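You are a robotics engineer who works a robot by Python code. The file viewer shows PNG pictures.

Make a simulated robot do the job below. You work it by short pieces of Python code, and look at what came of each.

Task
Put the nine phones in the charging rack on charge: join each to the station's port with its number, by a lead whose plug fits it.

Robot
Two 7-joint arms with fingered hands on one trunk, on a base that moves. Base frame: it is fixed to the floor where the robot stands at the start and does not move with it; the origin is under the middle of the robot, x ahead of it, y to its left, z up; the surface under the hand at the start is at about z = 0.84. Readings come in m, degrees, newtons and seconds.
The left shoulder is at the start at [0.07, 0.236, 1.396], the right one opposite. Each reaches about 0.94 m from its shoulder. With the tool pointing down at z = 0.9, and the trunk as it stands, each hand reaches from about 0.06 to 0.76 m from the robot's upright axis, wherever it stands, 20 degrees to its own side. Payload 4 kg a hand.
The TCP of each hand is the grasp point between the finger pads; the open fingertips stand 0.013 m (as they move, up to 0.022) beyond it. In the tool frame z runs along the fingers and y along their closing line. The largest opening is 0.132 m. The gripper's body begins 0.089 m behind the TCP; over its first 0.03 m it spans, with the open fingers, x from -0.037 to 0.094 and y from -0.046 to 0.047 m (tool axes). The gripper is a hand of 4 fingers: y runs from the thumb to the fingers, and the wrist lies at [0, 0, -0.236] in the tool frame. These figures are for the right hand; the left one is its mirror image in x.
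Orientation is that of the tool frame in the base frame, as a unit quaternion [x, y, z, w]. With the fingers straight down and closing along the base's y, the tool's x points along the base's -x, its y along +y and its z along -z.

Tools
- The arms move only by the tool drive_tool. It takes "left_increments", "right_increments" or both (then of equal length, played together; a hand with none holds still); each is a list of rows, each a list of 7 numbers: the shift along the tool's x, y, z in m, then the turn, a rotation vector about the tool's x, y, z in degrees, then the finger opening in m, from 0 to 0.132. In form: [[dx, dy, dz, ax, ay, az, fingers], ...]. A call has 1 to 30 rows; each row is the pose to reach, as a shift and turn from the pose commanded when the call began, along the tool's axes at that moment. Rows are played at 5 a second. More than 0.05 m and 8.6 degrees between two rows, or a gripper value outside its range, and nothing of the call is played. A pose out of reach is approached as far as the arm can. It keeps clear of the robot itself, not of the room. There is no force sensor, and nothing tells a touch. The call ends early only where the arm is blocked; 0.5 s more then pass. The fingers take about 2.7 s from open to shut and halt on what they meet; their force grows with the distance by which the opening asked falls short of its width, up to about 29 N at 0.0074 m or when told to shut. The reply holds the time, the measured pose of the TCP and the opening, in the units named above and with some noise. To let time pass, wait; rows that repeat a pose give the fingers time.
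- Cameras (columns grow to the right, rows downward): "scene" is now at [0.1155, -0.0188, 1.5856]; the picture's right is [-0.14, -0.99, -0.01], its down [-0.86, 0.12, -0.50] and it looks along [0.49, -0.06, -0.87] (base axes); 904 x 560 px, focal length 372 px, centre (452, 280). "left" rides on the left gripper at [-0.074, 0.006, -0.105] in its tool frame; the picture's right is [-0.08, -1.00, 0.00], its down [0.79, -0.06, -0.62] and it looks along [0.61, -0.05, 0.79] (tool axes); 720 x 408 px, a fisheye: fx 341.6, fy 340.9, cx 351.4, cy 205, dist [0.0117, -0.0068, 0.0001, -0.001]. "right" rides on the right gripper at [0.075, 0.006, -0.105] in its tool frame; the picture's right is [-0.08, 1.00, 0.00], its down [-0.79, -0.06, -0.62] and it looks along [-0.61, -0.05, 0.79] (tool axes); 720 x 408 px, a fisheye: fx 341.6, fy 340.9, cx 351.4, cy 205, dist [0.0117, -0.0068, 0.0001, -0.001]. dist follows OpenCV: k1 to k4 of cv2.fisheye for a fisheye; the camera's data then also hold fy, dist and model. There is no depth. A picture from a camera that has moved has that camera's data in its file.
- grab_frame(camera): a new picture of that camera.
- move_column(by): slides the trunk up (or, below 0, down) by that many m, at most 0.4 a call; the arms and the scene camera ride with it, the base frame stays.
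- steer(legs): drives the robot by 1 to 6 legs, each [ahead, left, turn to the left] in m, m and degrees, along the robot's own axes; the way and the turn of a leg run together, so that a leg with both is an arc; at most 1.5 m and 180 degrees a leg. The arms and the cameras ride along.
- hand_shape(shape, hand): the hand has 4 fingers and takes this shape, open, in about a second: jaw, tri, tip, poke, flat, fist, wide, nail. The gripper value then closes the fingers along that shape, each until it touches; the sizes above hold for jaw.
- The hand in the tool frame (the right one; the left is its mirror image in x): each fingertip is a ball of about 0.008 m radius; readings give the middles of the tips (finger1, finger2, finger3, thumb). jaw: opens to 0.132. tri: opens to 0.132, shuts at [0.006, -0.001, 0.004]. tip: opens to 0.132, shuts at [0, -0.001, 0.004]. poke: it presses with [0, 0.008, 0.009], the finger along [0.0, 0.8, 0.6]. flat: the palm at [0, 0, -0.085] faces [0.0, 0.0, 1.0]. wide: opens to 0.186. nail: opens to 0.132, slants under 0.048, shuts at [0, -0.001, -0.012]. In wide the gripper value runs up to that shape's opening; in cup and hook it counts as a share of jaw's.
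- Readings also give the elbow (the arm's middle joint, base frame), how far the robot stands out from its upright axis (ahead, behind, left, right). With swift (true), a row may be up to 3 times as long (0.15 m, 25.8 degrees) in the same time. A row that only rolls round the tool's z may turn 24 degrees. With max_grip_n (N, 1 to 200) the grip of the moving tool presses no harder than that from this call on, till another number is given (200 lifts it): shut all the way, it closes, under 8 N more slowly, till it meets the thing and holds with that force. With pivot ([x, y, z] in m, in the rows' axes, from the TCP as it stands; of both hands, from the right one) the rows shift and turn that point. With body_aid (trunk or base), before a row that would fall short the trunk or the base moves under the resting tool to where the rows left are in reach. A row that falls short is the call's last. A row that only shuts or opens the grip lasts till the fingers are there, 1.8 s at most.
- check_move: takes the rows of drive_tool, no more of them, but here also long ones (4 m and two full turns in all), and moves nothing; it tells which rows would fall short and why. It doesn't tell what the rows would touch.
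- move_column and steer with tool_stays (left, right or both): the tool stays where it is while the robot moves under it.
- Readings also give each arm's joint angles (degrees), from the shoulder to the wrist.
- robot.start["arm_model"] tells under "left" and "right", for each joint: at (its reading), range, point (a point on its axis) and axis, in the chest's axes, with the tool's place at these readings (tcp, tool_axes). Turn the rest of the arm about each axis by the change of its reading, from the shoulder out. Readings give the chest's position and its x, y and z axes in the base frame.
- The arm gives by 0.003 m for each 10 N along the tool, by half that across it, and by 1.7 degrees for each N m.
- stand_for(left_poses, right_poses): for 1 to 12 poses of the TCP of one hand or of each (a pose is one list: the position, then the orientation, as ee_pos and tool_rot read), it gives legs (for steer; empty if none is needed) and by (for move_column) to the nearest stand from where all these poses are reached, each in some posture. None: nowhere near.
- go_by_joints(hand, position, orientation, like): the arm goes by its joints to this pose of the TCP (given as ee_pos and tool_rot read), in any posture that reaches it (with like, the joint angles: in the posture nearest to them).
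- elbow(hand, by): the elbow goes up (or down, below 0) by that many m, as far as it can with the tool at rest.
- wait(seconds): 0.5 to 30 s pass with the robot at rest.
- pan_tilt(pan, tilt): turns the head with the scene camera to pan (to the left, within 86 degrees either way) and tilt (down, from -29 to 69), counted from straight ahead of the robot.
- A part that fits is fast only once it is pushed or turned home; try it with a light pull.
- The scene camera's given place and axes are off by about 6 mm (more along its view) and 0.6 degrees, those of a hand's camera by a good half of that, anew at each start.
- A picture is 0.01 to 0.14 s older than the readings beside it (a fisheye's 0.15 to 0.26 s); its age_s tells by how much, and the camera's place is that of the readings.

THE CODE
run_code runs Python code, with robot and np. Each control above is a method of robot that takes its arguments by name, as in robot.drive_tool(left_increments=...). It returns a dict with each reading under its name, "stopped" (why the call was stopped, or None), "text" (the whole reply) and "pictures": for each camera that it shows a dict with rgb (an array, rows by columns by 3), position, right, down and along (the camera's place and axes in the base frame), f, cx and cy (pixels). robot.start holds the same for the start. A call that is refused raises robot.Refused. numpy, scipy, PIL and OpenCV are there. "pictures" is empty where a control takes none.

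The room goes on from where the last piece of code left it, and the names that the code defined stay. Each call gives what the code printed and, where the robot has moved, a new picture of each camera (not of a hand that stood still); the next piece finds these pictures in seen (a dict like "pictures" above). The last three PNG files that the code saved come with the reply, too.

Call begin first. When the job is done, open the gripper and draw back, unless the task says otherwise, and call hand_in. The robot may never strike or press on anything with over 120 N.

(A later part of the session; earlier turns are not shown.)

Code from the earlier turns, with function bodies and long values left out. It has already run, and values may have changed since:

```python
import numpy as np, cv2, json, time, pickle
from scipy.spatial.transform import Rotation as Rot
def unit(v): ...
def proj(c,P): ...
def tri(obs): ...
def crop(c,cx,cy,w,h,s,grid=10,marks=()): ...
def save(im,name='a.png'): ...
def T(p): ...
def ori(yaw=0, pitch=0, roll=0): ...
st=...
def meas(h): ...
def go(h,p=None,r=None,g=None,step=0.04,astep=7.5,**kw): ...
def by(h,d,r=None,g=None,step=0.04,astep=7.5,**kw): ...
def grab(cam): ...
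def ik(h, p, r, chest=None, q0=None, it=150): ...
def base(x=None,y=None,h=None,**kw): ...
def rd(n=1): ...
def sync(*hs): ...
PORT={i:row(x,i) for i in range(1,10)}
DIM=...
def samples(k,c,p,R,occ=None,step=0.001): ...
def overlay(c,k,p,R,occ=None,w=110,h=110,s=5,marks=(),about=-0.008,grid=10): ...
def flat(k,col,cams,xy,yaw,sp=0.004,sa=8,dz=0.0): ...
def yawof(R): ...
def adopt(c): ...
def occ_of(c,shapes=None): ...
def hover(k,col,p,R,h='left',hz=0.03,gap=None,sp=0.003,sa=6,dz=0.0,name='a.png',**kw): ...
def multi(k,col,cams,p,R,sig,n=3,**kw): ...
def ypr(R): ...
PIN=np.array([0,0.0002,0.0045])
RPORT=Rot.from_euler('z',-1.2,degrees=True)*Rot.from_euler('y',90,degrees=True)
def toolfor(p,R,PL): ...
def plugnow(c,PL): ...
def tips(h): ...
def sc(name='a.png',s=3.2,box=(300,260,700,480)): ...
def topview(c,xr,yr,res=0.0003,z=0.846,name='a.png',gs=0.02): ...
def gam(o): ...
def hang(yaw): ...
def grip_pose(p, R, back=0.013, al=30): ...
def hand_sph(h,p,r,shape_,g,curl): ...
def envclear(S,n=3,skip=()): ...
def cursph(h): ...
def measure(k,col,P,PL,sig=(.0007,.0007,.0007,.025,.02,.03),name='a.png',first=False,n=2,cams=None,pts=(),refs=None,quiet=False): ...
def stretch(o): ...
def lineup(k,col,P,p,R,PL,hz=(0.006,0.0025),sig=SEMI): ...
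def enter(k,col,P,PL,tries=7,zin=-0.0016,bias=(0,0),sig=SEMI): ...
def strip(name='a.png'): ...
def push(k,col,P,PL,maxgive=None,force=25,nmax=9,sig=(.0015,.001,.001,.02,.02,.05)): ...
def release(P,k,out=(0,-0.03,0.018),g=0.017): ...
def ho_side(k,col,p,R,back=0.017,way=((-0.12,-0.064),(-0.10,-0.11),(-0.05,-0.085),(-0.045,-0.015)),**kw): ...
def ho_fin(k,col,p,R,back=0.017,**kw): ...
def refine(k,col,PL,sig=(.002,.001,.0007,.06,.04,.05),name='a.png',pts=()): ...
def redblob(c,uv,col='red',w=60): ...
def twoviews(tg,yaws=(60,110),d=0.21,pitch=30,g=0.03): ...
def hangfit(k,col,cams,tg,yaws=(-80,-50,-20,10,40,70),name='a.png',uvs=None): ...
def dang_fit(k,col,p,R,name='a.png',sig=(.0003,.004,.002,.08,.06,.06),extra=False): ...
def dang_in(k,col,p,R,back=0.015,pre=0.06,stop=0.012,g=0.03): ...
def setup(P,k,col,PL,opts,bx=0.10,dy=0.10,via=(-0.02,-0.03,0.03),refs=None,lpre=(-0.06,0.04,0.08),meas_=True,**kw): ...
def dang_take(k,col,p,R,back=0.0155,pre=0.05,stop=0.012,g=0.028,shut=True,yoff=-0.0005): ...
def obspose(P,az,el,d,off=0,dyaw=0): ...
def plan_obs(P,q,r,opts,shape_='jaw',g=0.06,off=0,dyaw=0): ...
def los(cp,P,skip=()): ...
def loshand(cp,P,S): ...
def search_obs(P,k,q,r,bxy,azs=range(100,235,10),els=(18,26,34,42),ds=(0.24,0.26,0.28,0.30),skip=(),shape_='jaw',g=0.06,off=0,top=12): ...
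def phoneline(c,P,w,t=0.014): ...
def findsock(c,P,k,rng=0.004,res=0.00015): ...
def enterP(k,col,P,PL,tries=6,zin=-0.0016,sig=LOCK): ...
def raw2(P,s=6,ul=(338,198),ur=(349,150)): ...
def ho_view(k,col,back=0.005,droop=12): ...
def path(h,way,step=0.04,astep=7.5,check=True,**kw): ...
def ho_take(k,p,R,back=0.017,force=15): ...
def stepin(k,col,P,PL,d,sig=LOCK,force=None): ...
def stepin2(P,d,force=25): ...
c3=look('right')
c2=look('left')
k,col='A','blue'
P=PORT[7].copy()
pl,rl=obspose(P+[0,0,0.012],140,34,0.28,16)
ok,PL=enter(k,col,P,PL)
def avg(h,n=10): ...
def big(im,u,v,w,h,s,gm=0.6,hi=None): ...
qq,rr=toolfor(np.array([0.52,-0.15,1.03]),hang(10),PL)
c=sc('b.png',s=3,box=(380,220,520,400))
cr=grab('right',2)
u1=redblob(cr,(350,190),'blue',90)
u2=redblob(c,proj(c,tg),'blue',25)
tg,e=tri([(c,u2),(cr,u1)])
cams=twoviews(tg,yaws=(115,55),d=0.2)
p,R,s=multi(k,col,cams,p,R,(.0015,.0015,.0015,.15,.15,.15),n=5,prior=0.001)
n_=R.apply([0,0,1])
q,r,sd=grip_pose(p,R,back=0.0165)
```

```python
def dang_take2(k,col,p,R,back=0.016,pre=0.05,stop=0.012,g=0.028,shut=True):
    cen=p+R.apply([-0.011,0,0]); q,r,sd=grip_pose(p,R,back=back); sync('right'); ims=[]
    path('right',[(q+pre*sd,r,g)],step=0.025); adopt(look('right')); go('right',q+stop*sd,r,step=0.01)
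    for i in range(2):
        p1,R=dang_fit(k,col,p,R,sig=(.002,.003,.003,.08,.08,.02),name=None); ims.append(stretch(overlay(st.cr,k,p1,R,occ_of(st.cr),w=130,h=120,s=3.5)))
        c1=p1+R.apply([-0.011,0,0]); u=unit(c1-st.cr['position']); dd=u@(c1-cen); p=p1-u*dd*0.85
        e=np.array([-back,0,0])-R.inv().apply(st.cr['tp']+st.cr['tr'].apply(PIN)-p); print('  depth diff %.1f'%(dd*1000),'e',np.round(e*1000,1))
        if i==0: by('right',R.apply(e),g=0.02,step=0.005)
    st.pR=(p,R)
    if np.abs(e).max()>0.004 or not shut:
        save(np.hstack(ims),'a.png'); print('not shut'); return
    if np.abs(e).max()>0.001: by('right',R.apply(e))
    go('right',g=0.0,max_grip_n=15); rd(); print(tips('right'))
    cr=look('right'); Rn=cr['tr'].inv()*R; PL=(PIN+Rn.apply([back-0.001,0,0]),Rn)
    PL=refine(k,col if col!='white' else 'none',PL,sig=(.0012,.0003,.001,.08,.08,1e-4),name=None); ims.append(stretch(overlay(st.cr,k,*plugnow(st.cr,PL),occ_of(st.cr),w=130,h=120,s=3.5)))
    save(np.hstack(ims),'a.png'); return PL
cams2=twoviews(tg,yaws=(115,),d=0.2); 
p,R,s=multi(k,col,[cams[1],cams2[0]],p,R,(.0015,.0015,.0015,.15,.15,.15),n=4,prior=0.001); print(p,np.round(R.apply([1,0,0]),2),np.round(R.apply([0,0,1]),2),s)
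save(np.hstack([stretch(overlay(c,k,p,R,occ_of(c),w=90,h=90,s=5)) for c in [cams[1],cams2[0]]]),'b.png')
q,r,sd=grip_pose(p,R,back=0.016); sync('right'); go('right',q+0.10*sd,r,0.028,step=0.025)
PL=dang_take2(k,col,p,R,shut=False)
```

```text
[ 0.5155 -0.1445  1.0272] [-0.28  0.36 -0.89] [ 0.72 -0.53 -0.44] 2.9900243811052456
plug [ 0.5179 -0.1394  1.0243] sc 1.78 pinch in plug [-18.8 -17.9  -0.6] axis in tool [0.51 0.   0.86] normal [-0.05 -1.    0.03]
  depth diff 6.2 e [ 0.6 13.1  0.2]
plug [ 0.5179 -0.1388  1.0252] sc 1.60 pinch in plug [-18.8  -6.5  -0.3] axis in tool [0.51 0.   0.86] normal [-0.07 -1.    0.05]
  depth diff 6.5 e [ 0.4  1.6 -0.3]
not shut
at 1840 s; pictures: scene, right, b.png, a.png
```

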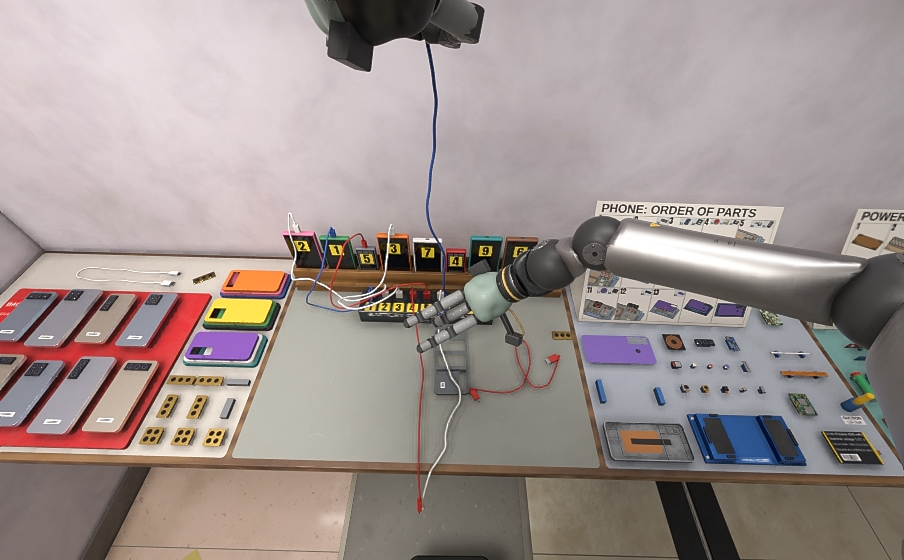

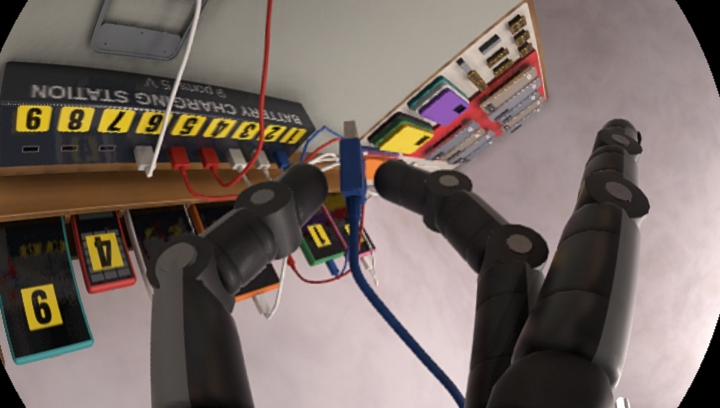

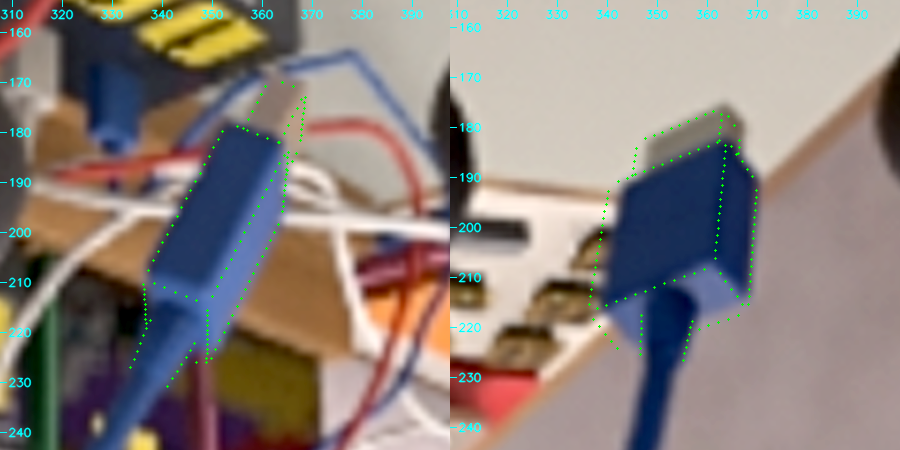

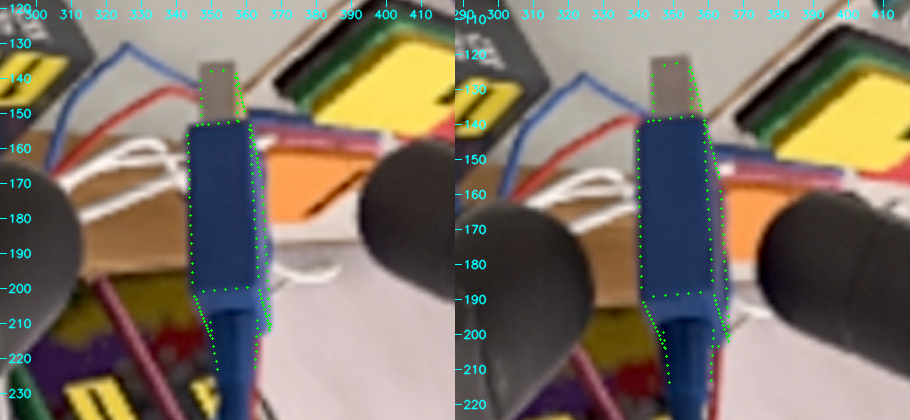

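```python
p,R=st.pR; cs=[cams[1],cams2[0],st.cr]; res=[]
for L,W,H in ((0.022,0.016,0.008),(0.022,0.015,0.008),(0.021,0.015,0.008),(0.021,0.015,0.0075),(0.020,0.015,0.008),(0.020,0.015,0.0075),(0.021,0.016,0.0075),(0.020,0.016,0.008),(0.021,0.014,0.0075)):
    DIM['A2']=dict(DIM['A'],L=L,W=W,H=H,l=0.0105)
    o=multi('A2',col,cs,p,R,(.001,.001,.001,.05,.05,.05),n=1,prior=0.001,N=400); n=sum(len(samples('A2',c,o[0],o[1],occ_of(c))) for c in cs)
    res.append((o[2]/n*100,L,W,H,o)); print(L,W,H,round(o[2],2),round(o[2]/n*100,3),o[0])
_,L,W,H,o=max(res,key=lambda t:t[0]); DIM['A2']=dict(DIM['A'],L=L,W=W,H=H,l=0.0105)
save(np.hstack([stretch(overlay(c,'A2',o[0],o[1],occ_of(c),w=70,h=100,s=7)) for c in cs]),'a.png')
```

```text
0.022 0.016 0.008 4.17 0.911 [ 0.5157 -0.1447  1.0277]
0.022 0.015 0.008 4.39 0.938 [ 0.5152 -0.1451  1.0277]
0.021 0.015 0.008 4.45 0.967 [ 0.5151 -0.1451  1.0277]
0.021 0.015 0.0075 4.77 0.985 [ 0.5151 -0.145   1.0276]
0.02 0.015 0.008 4.43 0.981 [ 0.5152 -0.1451  1.0278]
0.02 0.015 0.0075 4.74 0.998 [ 0.5152 -0.1451  1.0277]
0.021 0.016 0.0075 4.58 0.936 [ 0.5155 -0.1446  1.0276]
0.02 0.016 0.008 4.19 0.946 [ 0.5156 -0.1447  1.0277]
0.021 0.014 0.0075 4.93 1.028 [ 0.5149 -0.1452  1.0275]
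at 1840 s; pictures: a.png
```

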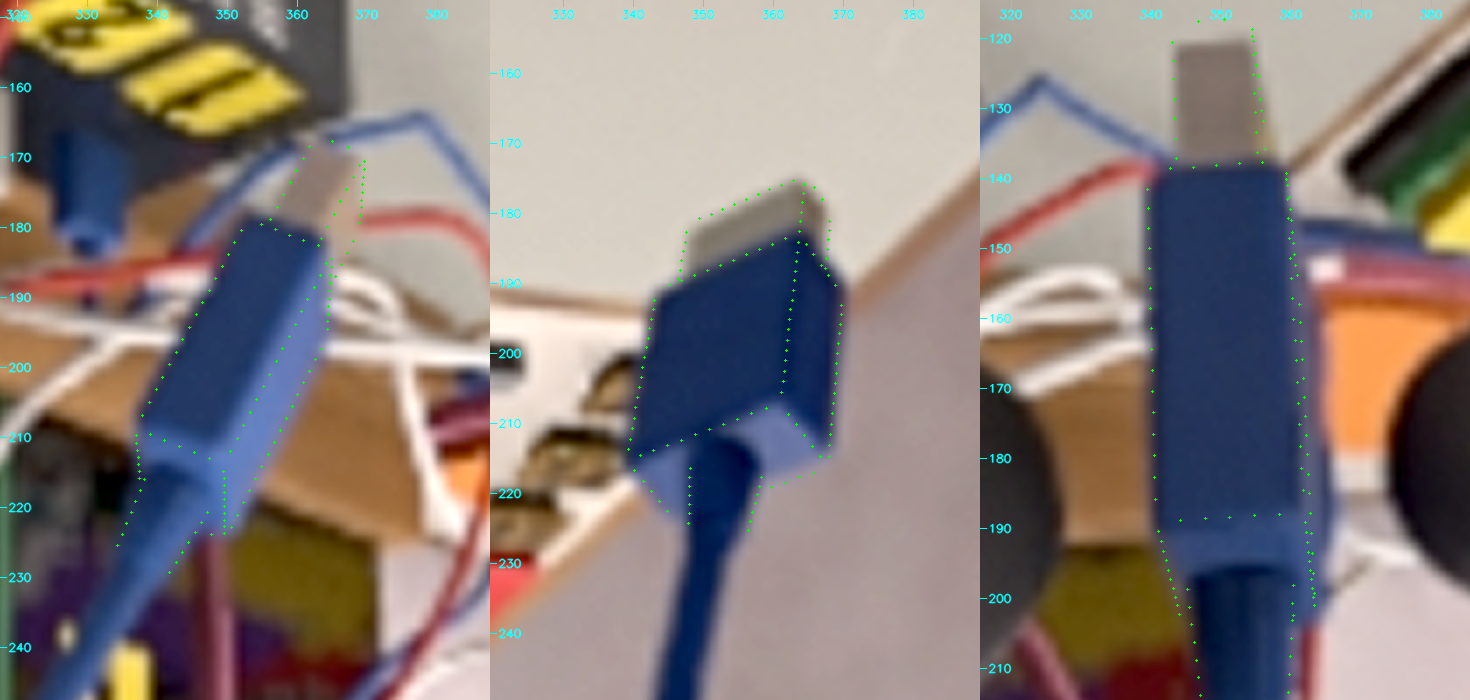

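```python
DIM['A0']=dict(DIM['A']); DIM['A']=dict(DIM['A0'],L=0.021,W=0.0148,H=0.0076,l=0.0095)
p,R,s=multi('A',col,cs,o[0],o[1],(.001,.001,.001,.05,.05,.05),n=2,prior=0.001,N=400)
back=0.0155; cr=look('right'); e=np.array([-back,-0.0003,0])-R.inv().apply(cr['tp']+cr['tr'].apply(PIN)-p); print(np.round(e*1000,1))
by('right',R.apply(e)); go('right',g=0.0,max_grip_n=15); rd(); print(tips('right'))
cr=look('right'); Rn=cr['tr'].inv()*R; PL=(PIN+Rn.apply([back-0.001,0,0]),Rn)
PL=refine(k,col,PL,sig=(.0012,.001,.001,.08,.08,1e-4))
```

```text
[-0.2 -0.2  0.4]
(0.004, [[23, 82, 2], [0, 10, 5], [-22, 87, 0], [0, -10, 3]])
sc 1.45 pinch/plug [-16.2  -0.2   1.1] turn [ 1.8 -3.8 -0. ] axis in tool [ 0.5  -0.07  0.86]
at 1844 s; pictures: scene, right, a.png
```

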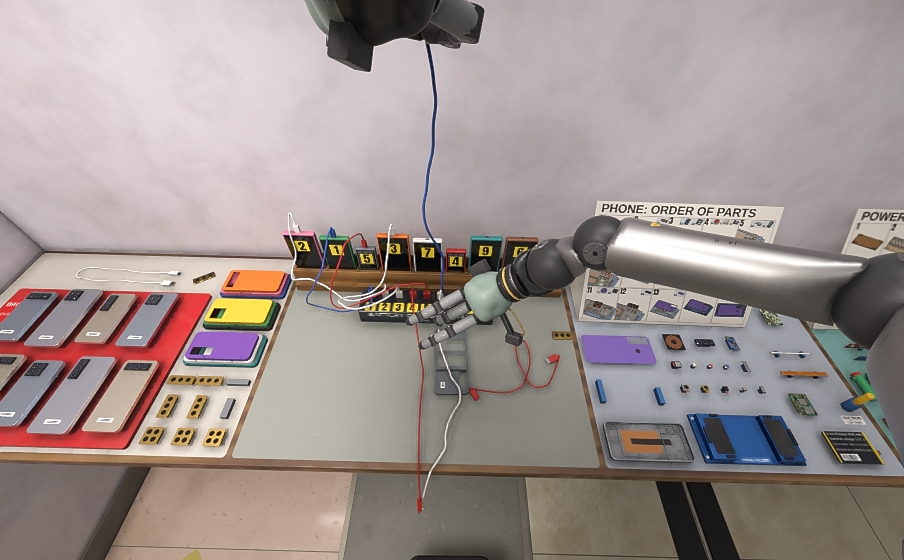

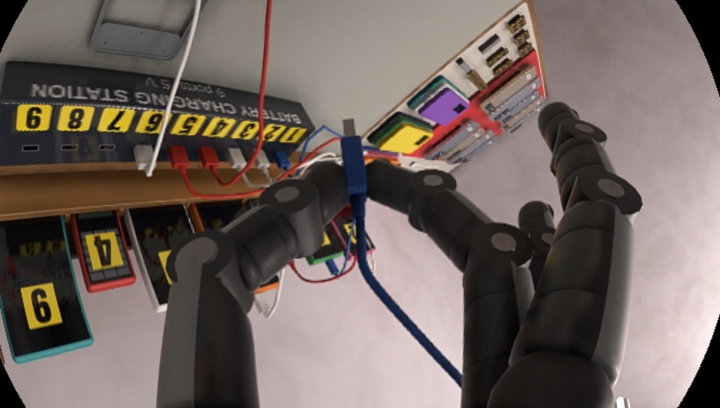

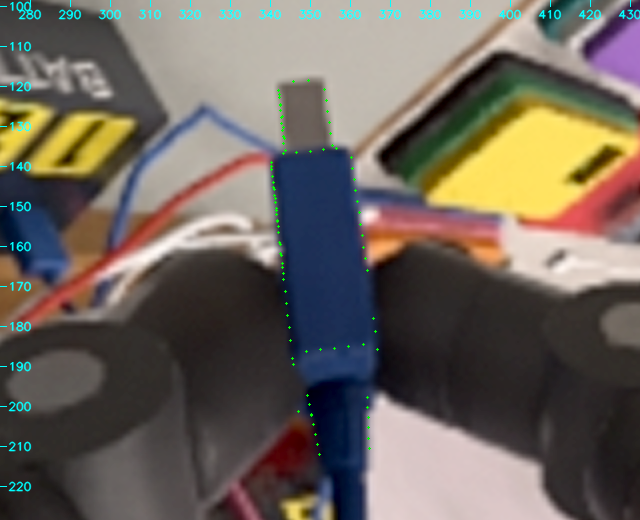

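```python
q,r=toolfor(P+[0,0,0.025],st.Rt,PL); print(q,'right clear',envclear(hand_sph('right',q-[0,0,0.025],r,'tip',0.016,None)))
print(plan_obs(P+[0,0,0.012],q,r,[(138,34,0.27)],shape_='nail',g=0.004,off=16))
pl,rl=obspose(P+[0,0,0.012],138,34,0.27,16); sync()
go('left',[0.47,-0.02,1.40],ori(0,40),step=0.02); go('right',[0.58,P[1],1.03],r,step=0.02)
go('left',[0.44,0.05,1.22],ori(60,10),step=0.02); go('left',[0.44,0.06,1.06],rl,step=0.02)
print(base(0.10,P[1]+0.10,0,tool_stays='both')); sync()
path('right',[(q+[-0.02,-0.02,0.04],r,None),(q,r,None)],step=0.012)
path('left',[(pl+[-0.05,0.05,0.05],rl,None),(pl,rl,None)],step=0.015); rd(2); adopt(look('right'))
p,R,PL2=measure(k,col,P,PL,sig=(.0015,.002,.001,.12,.04,.08),first=True,refs=[PORT[7],PORT[8]],n=4)
```

```text
[ 0.6872 -0.1806  0.9331] right clear [(2, 'ph4'), (4, 'station'), (7, 'ph9')]
(138, 34, 0.27) [ 0.581 -0.076  0.949] hands 28 [(78, 'station')] ik (0.0, 24)
(array([ 0.5812, -0.0758,  0.9486]), Rotation.from_matrix(array([[ 0.5147, -0.8572,  0.018 ],
                            [-0.8566, -0.515 , -0.0299],
                            [ 0.0349,  0.    , -0.9994]])))
[ 0.0989 -0.0766  0.    ]
l 0.72 [ 2.  -1.5] r 0.76 [0. 3.]  | sc 2.01 tip [ 0.4  0.3 19. ] rot [-2.8  0.2 -0.7] pinch/plug [-16.3  -0.6   0.9] give [0.4 0.1 0.3]
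at 1869 s; pictures: scene, right, left, a.png
```

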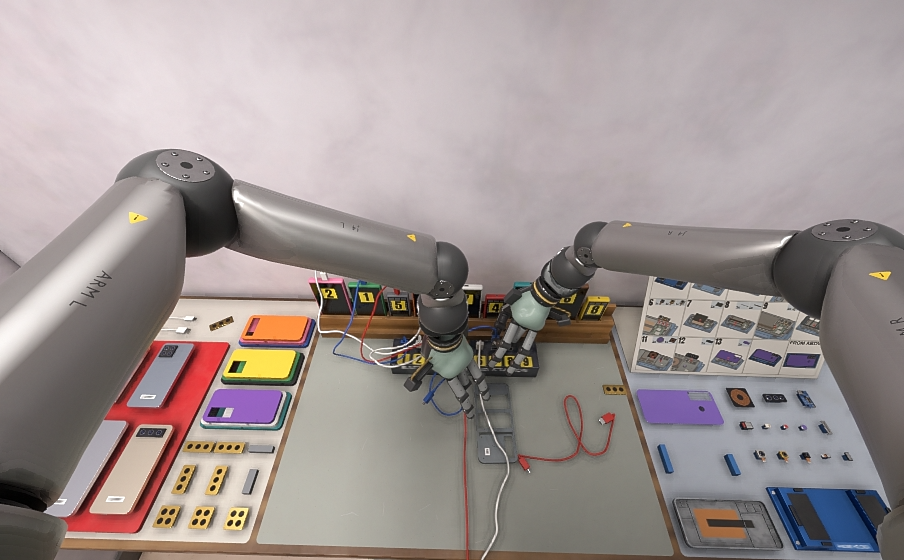

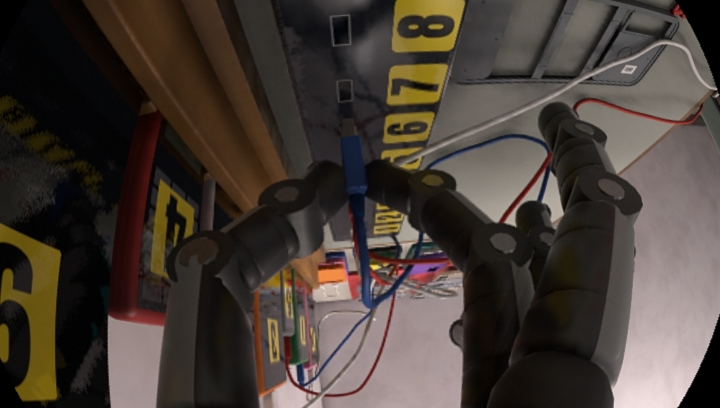

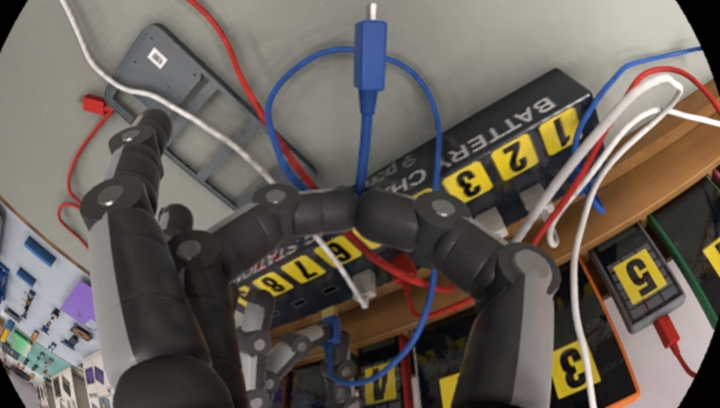

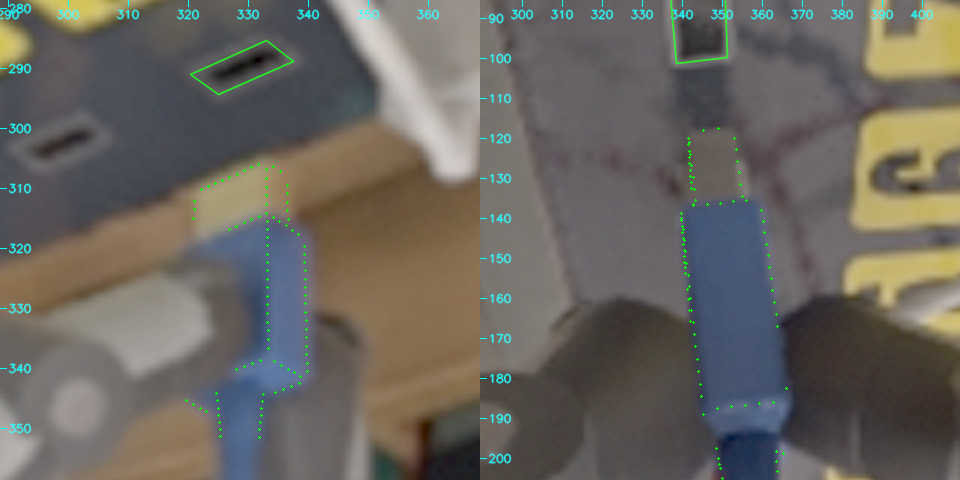

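```python
PL=PL2; st.Rt=Rot.from_euler('y',-1.3,degrees=True)*RPORT
p,R,PL=lineup(k,col,P,p,R,PL,hz=(0.008,0.003))
ok,PL=enter(k,col,P,PL,tries=3); print(ok); strip('b.png'); save(gam(st.ov),'a.png'); print(envclear(cursph('right'),3))
```

```text
du [ 0. -0.] l 0.99 [ 2.  -1.5] r 0.74 [0.5 2.9]  | sc 2.04 tip [-0.7  0.5  8. ] rot [ 0.1 -0.1  0.1] pinch/plug [-16.2  -0.1   0.9] give [-0.4  1.3 -0.4]
du [ 0.1 -0. ] l 0.99 [ 1.9 -1.6] r 0.72 [-0.1  3.1]  | sc 2.06 tip [0.3 0.3 2. ] rot [-0.5  0.1  0.1] pinch/plug [-16.7  -0.7   0.8] give [ 0.1  1.2 -0.7]
   down [-0.2 -0.3 -4. ] du [ 0.1 -0. ] l 0.99 [ 2.  -1.5] r 0.70 [0.2 2.8]  | sc 2.01 tip [ 0.2 -0.2 -1. ] rot [-0.  -0.4  0.2] pinch/plug [-16.4  -0.5   0.8] give [0.2 0.9 0.9]
   press [-0.1  0.1 -1.6] du [ 0.1 -0. ] l 0.99 [ 2.  -1.5] r 0.75 [0.8 3.7]  | sc 2.07 tip [ 0.2  0.9 -2.1] rot [ 2.3  2.  -0.3] pinch/plug [-16.3  -0.5   0.8] give [-0.   1.   0.6]
True
[(8, 'ph4'), (10, 'station'), (11, 'ph9')]
at 1874 s; pictures: scene, right, b.png, a.png
```

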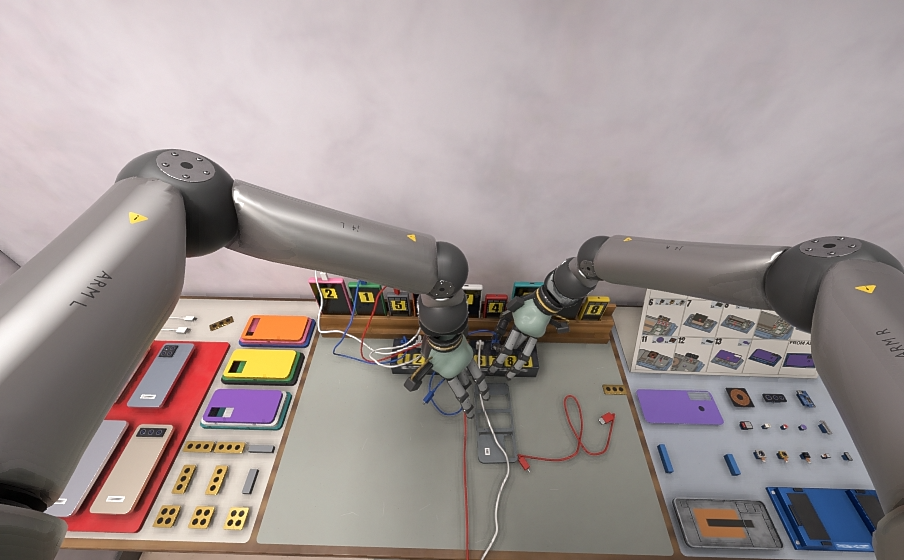

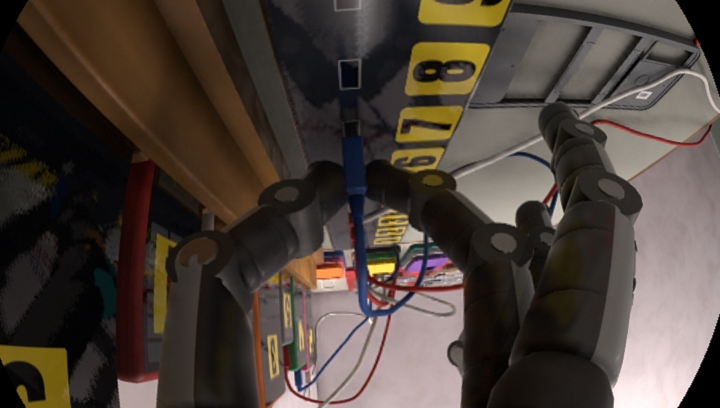

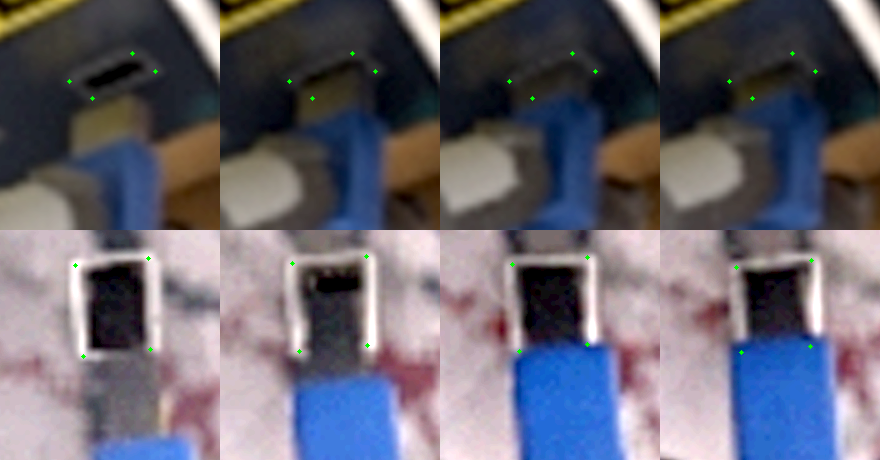

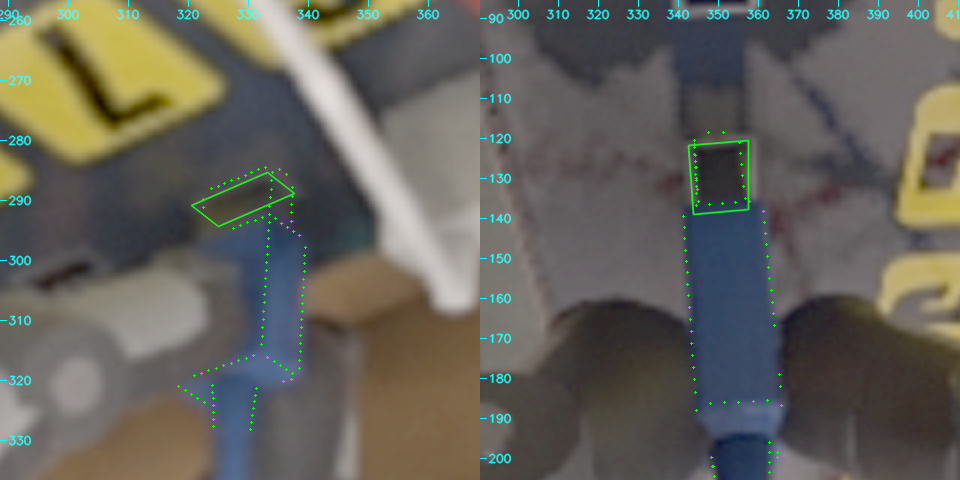

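```python
PL=push(k,col,P,PL,maxgive=0.008); strip('b.png'); save(gam(st.ov),'a.png'); print(envclear(cursph('right'),3))
```

```text
du [ 0.1 -0. ] l 0.99 [ 1.9 -1.5] r 0.73 [-0.7  3.5]  | sc 1.84 tip [ 0.2  0.5 -2.7] rot [ 2.2  1.3 -0.4] pinch/plug [-15.6   0.    0.6] give [0.9 0.1 1.4]
du [ 0.1 -0.1] l 0.99 [ 2.1 -1.6] r 0.69 [0.3 2.6]  | sc 1.96 tip [ 0.4  0.9 -3.7] rot [ 2.5  1.6 -0.5] pinch/plug [-15.8  -0.3   0.6] give [0.9 0.1 2.6]
du [ 0.3 -0.1] l 0.98 [ 1.2 -0.9] r 0.77 [-0.1  3.9]  | sc 1.86 tip [ 0.1  0.4 -4.4] rot [ 1.3  2.3 -1. ] pinch/plug [-15.2   0.2   0.6] give [ 1.3 -0.1  2.8]
du [ 0.4 -0.1] l 0.97 [ 1.4 -0.3] r 0.69 [0.5 3.3]  | sc 1.84 tip [ 0.3  1.2 -4.9] rot [ 2.3  2.6 -0.8] pinch/plug [-15.4  -0.3   0.7] give [ 0.8 -1.2  5.4]
du [0.7 0.1] l 0.98 [ 0.8 -0.3] r 0.78 [-1.   4.3]  | sc 1.75 tip [-0.1  1.3 -6.2] rot [ 1.1  3.  -1. ] pinch/plug [-14.8   0.5   0.8] give [1.5 0.2 4.7]
du [ 0.7 -0. ] l 0.98 [ 0.7 -0.2] r 0.69 [0.9 3.2]  | sc 1.33 tip [-0.1  1.7 -9.6] rot [ 2.   2.9 -0.8] pinch/plug [-14.9   0.4   0.8] give [-0.6  0.4  4. ]
du [ 0.6 -0.1] l 0.97 [ 1.2 -0.2] r 0.73 [-0.1  3.8]  | sc 1.53 tip [-0.   2.2 -9.6] rot [ 2.9  2.9 -1.4] pinch/plug [-14.5   0.2   0.9] give [ 2.  -0.6  5.7]
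du [0.7 0.1] l 0.98 [ 1.1 -0.1] r 0.74 [-0.1  3.8]  | sc 1.64 tip [-0.1  2.3 -9.6] rot [ 2.9  2.4 -0.7] pinch/plug [-14.2   0.3   1.3] give [ 2.2 -0.4  7.3]
du [ 0.9 -0.1] l 0.98 [ 2.4 -0.8] r 0.67 [-0.3  2.4]  | sc 1.64 tip [-0.   2.1 -9.6] rot [ 2.5  2.4 -1. ] pinch/plug [-13.9   0.6   1.7] give [2.2 1.6 9.5]
[(1, 'station'), (5, 'ph4'), (9, 'rack')]
at 1883 s; pictures: scene, right, b.png, a.png
```

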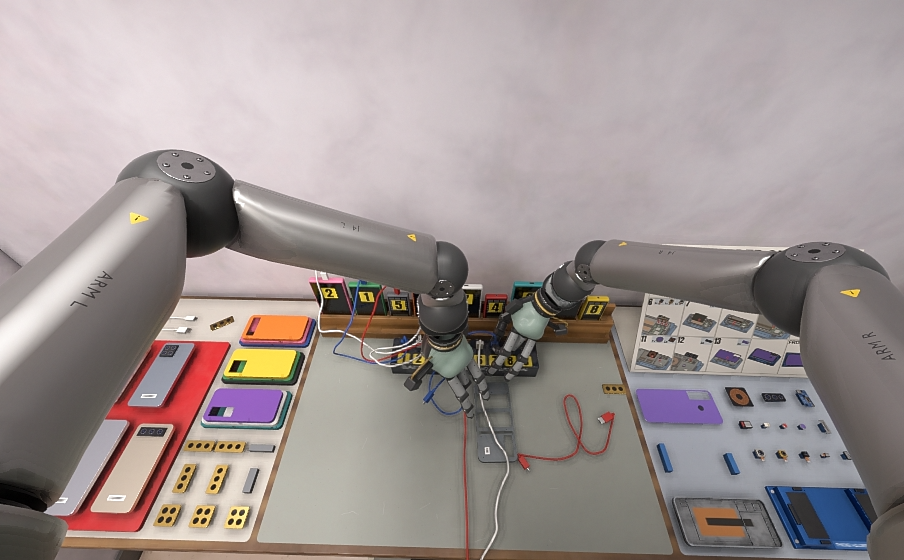

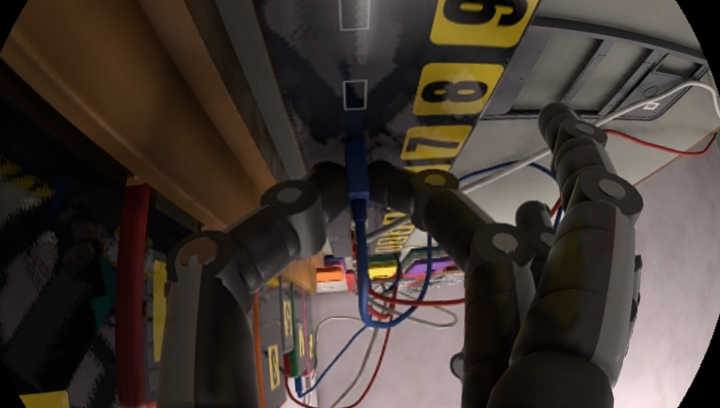

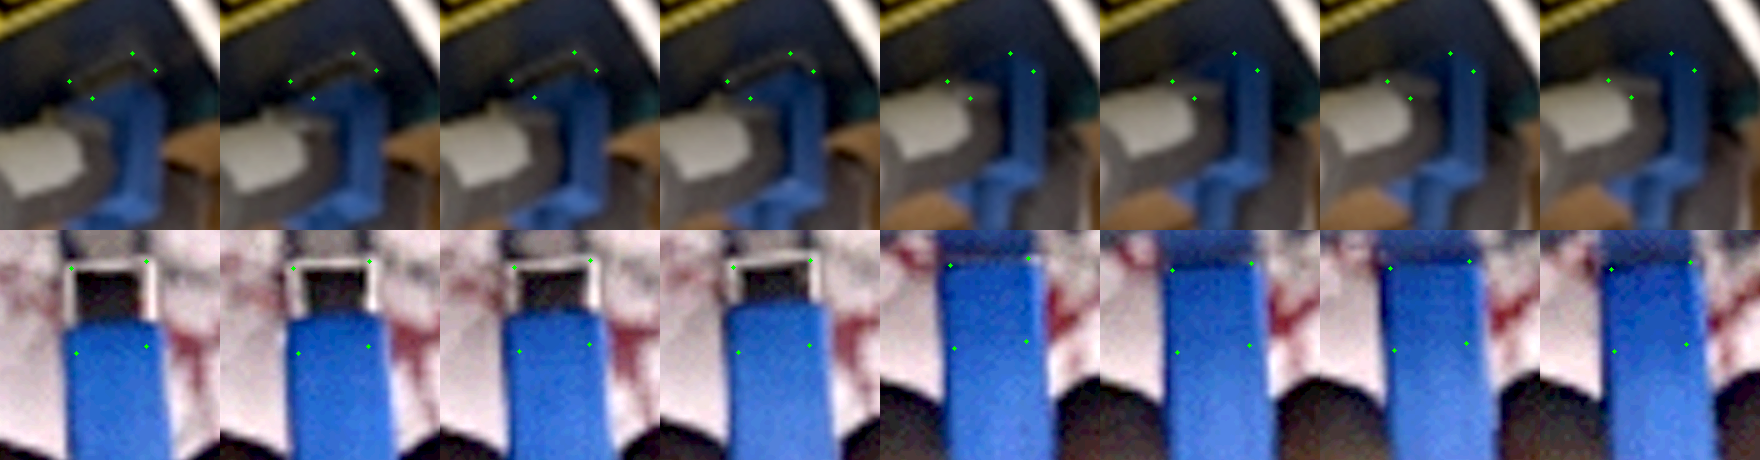

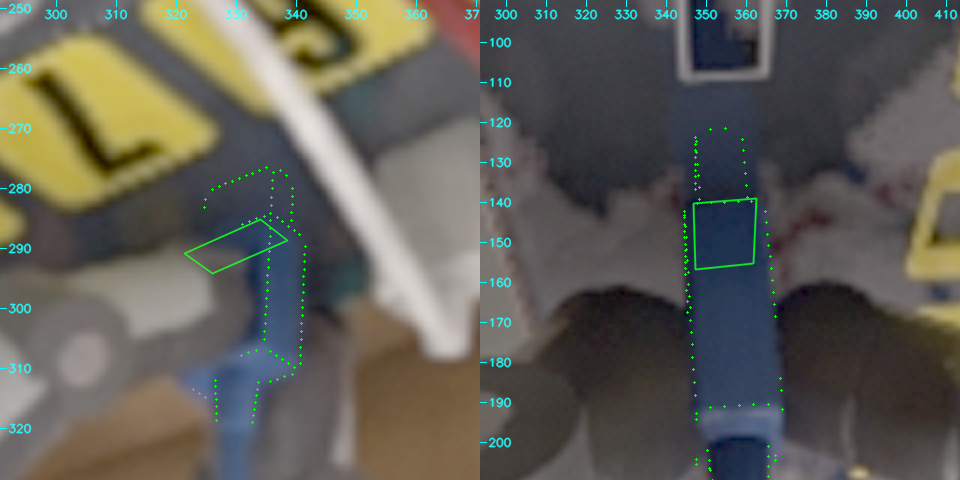

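```python
release(P,'A',g=0.015); st.port.add(7)
by('right',[-0.025,-0.05,0.08],step=0.02)
```

```text
at 1889 s; pictures: scene, right, b.png
```

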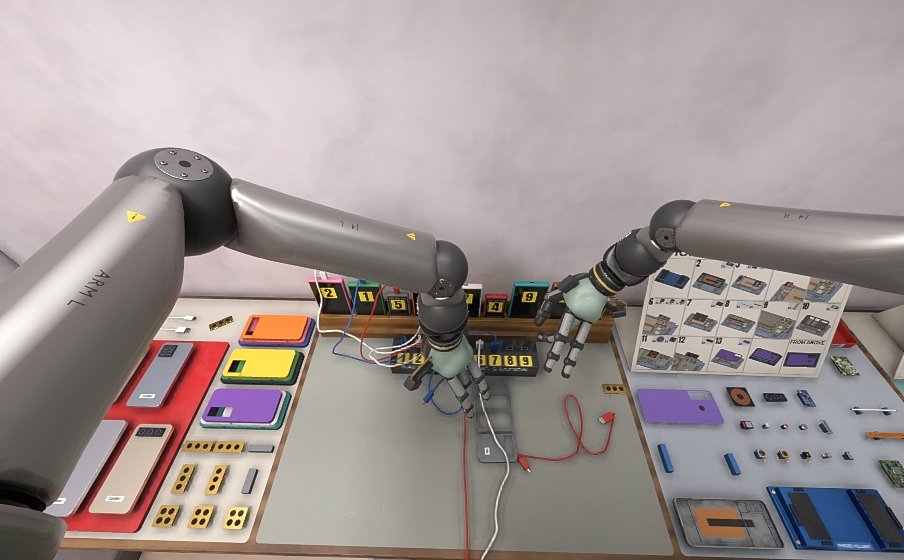

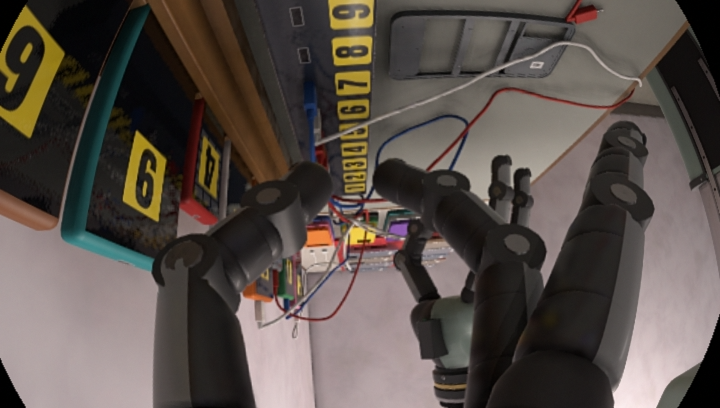

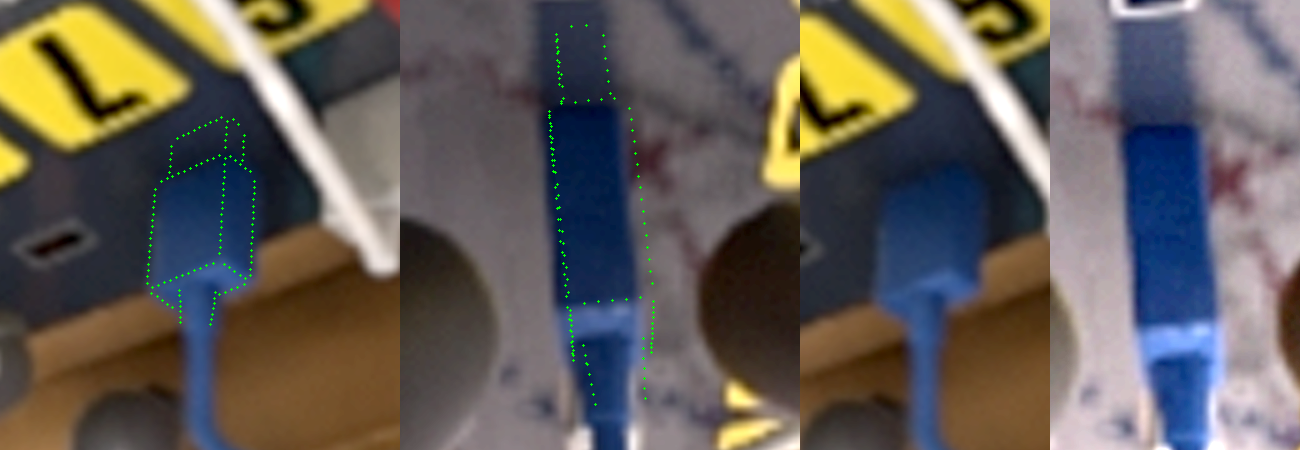

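```python
DIM['A']=dict(DIM['A0'])
by('left',[-0.05,0.04,0.05],step=0.02); by('right',[-0.08,-0.04,0.06],step=0.03)
print(base(-0.04,-0.04,0,tool_stays='both')); sync()
r=ori(135,0,3)
path('left',[([0.44,0.07,0.95],r,None),([0.425,0.085,0.87],r,None),([0.432,0.078,0.843],r,None)],step=0.012)
c1=look('left'); go('left',g=0.018); by('left',[0,0,0.04],step=0.01); by('left',[-0.03,0.03,0.04],step=0.02)
c=look('left',2); topview(c,(0.32,0.48),(0.02,0.22),res=0.0003); save(c1['rgb'],'b.png')
```

```text
[-0.0395 -0.0417  0.1   ]
at 1906 s; pictures: scene, right, left, a.png, b.png
```

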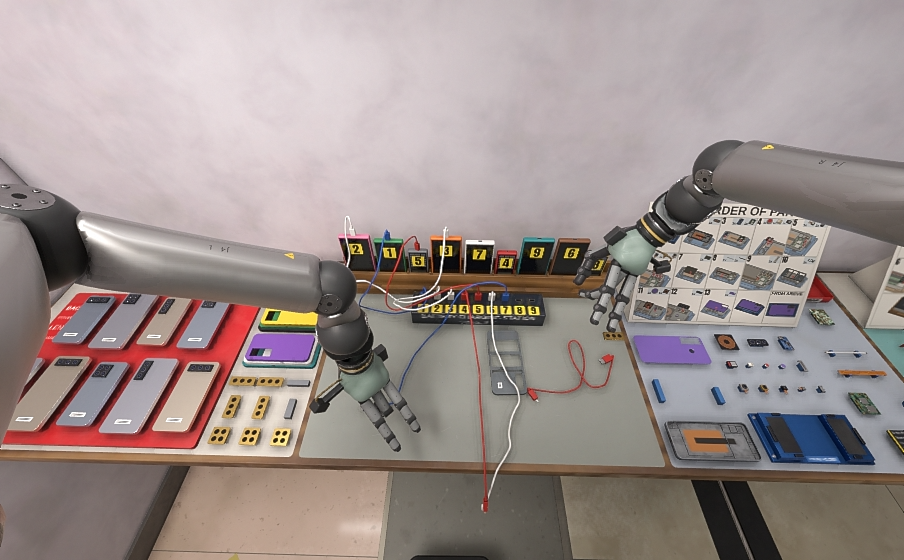

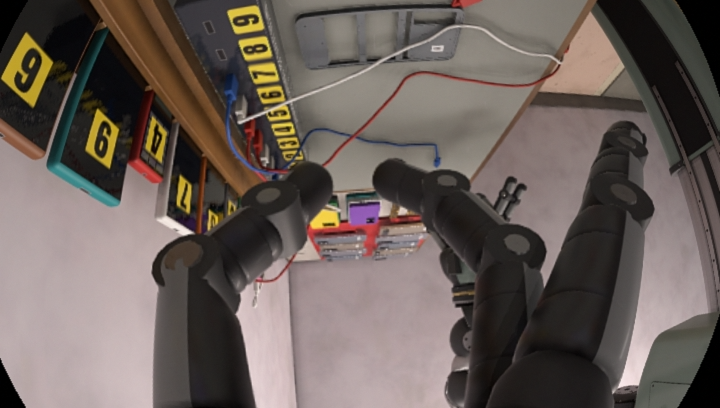

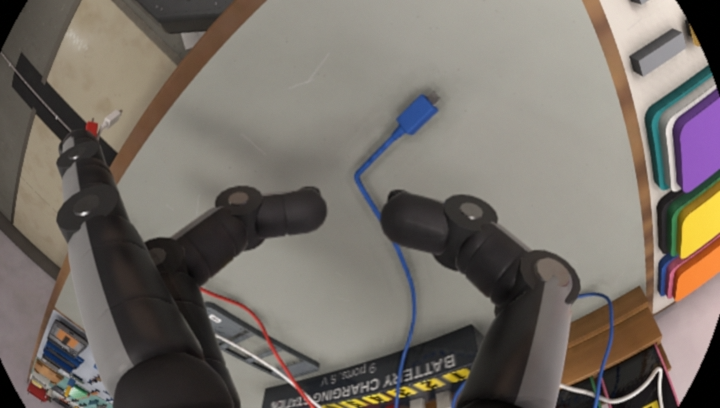

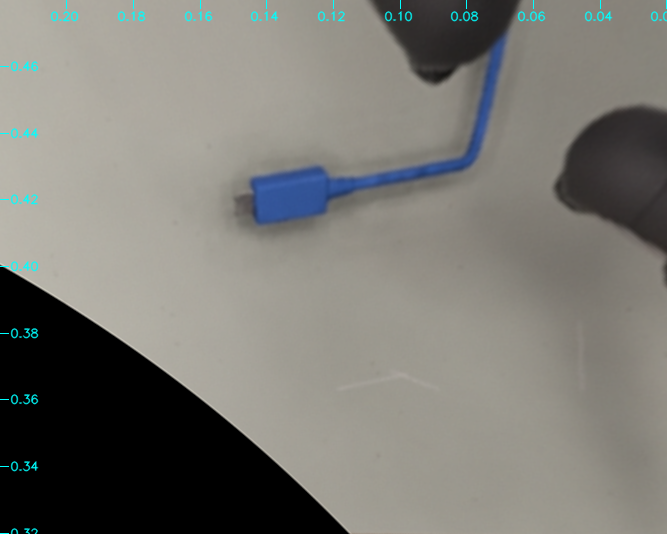

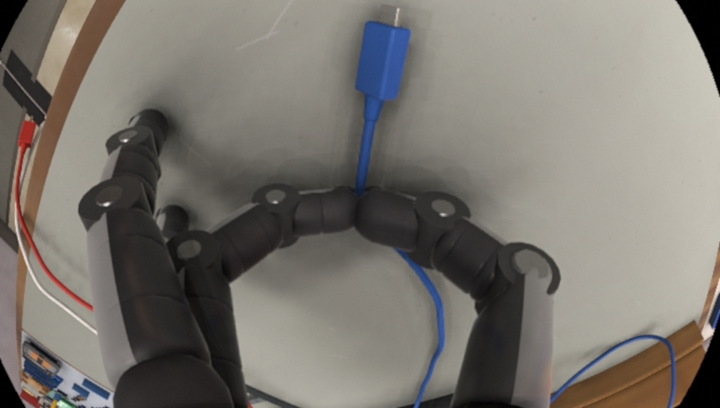

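```python
k,col='M','blue'
p,R,s=flat(k,col,[c],(0.421,0.133),99); print(p,yawof(R),s)
p,R=hover(k,col,p,R,roll=3,back=0.004,gap=0.020)
o=multi(k,col,[c,st.c],p,R,(.001,.001,.002,.5,.08,.05),n=4,prior=0.001); print(o[0],ypr(o[1]),o[2])
```

```text
[0.4196 0.1439 0.8455] 100.0811813151163 1.431378538625396
plug [0.4202 0.1414 0.8455] 102.7 score 0.66 moved [ 0.6 -2.5 -0. ]
[0.4206 0.1434 0.8433] [99.9  1.1 17.5] 2.2503730666655164
at 1908 s; pictures: scene, left, a.png
```

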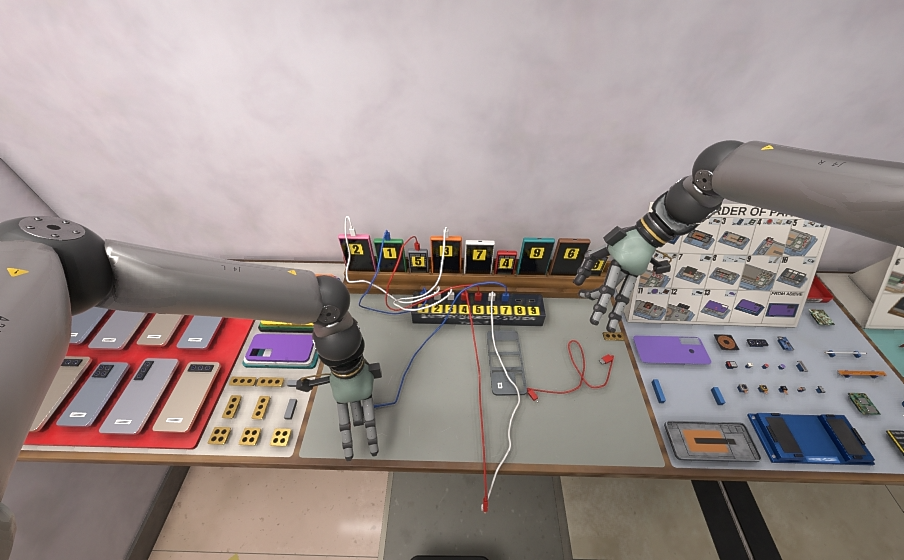

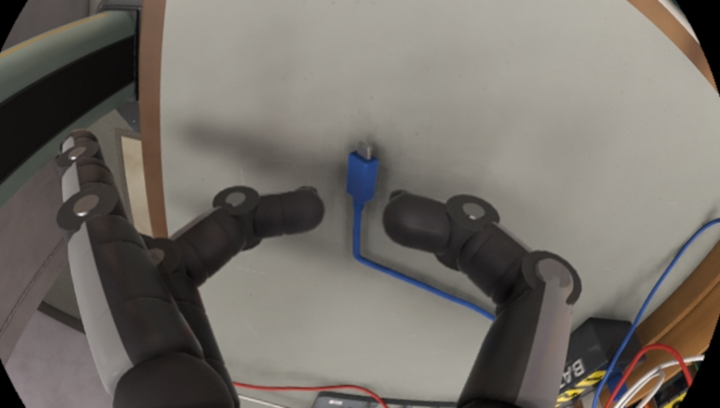

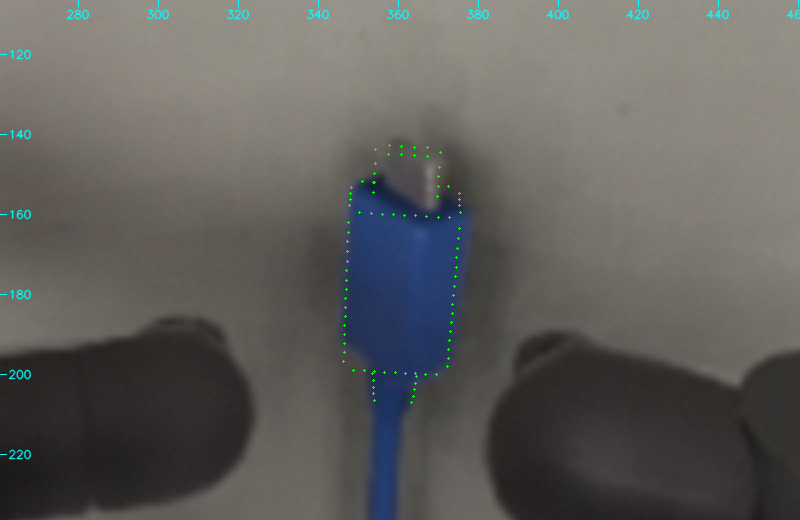

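```python
adopt(st.c); yw=100; R0=Rot.from_euler('z',yw,degrees=True); cen=np.array([0.4206,0.143,0])+R0.apply([-0.011,0,0]); r=ori(yw,0,0)
# thumb ball at y=-0.019: put it 2 mm to the right of the plug's middle
w=cen+R0.apply([0,0.0145,0])
go('left',w+[0,0,0.862],r,step=0.01); c1=look('left'); adopt(c1)
go('left',w+[0,0,0.8455],r,step=0.003); c2=look('left'); print(T(meas('left')[0]),tips('left'))
by('left',[0,0,0.022],step=0.006); c3=look('left')
save(np.hstack([stretch(crop(x,380,190,120,120,4,0)) for x in (c1,c2,c3)]),'a.png')
```

```text
OFF left [0.0088 0.0062 0.0067] 120.30735754945424
 , tilt: [0.1, 47.9]
Traceback (most recent call last):
  File "code259", line 5, in <module>
    go('left',w+[0,0,0.8455],r,step=0.003); c2=look('left'); print(T(meas('left')[0]),tips('left'))
    ~~^^^^^^^^^^^^^^^^^^^^^^^^^^^^^^^^^^^^
RuntimeError: left hand would fall short: row 1 (row 1: joint 3, 5 at its end (1 is at the shoulder); short by 0.028 m and 142.0 degrees; the last pose is in reach with the trunk moved by -0.3 m; with body_aid the robot looks for a place from which the rows are in reach)
left fingertips at the last pose, as now bent (base frame): [[0.456, -0.096, 0.834], [0.429, -0.012, 0.835], [0.41, -0.097, 0.834], [0.427, 0.026, 0.833]]
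at 1911 s; pictures: scene, left
```

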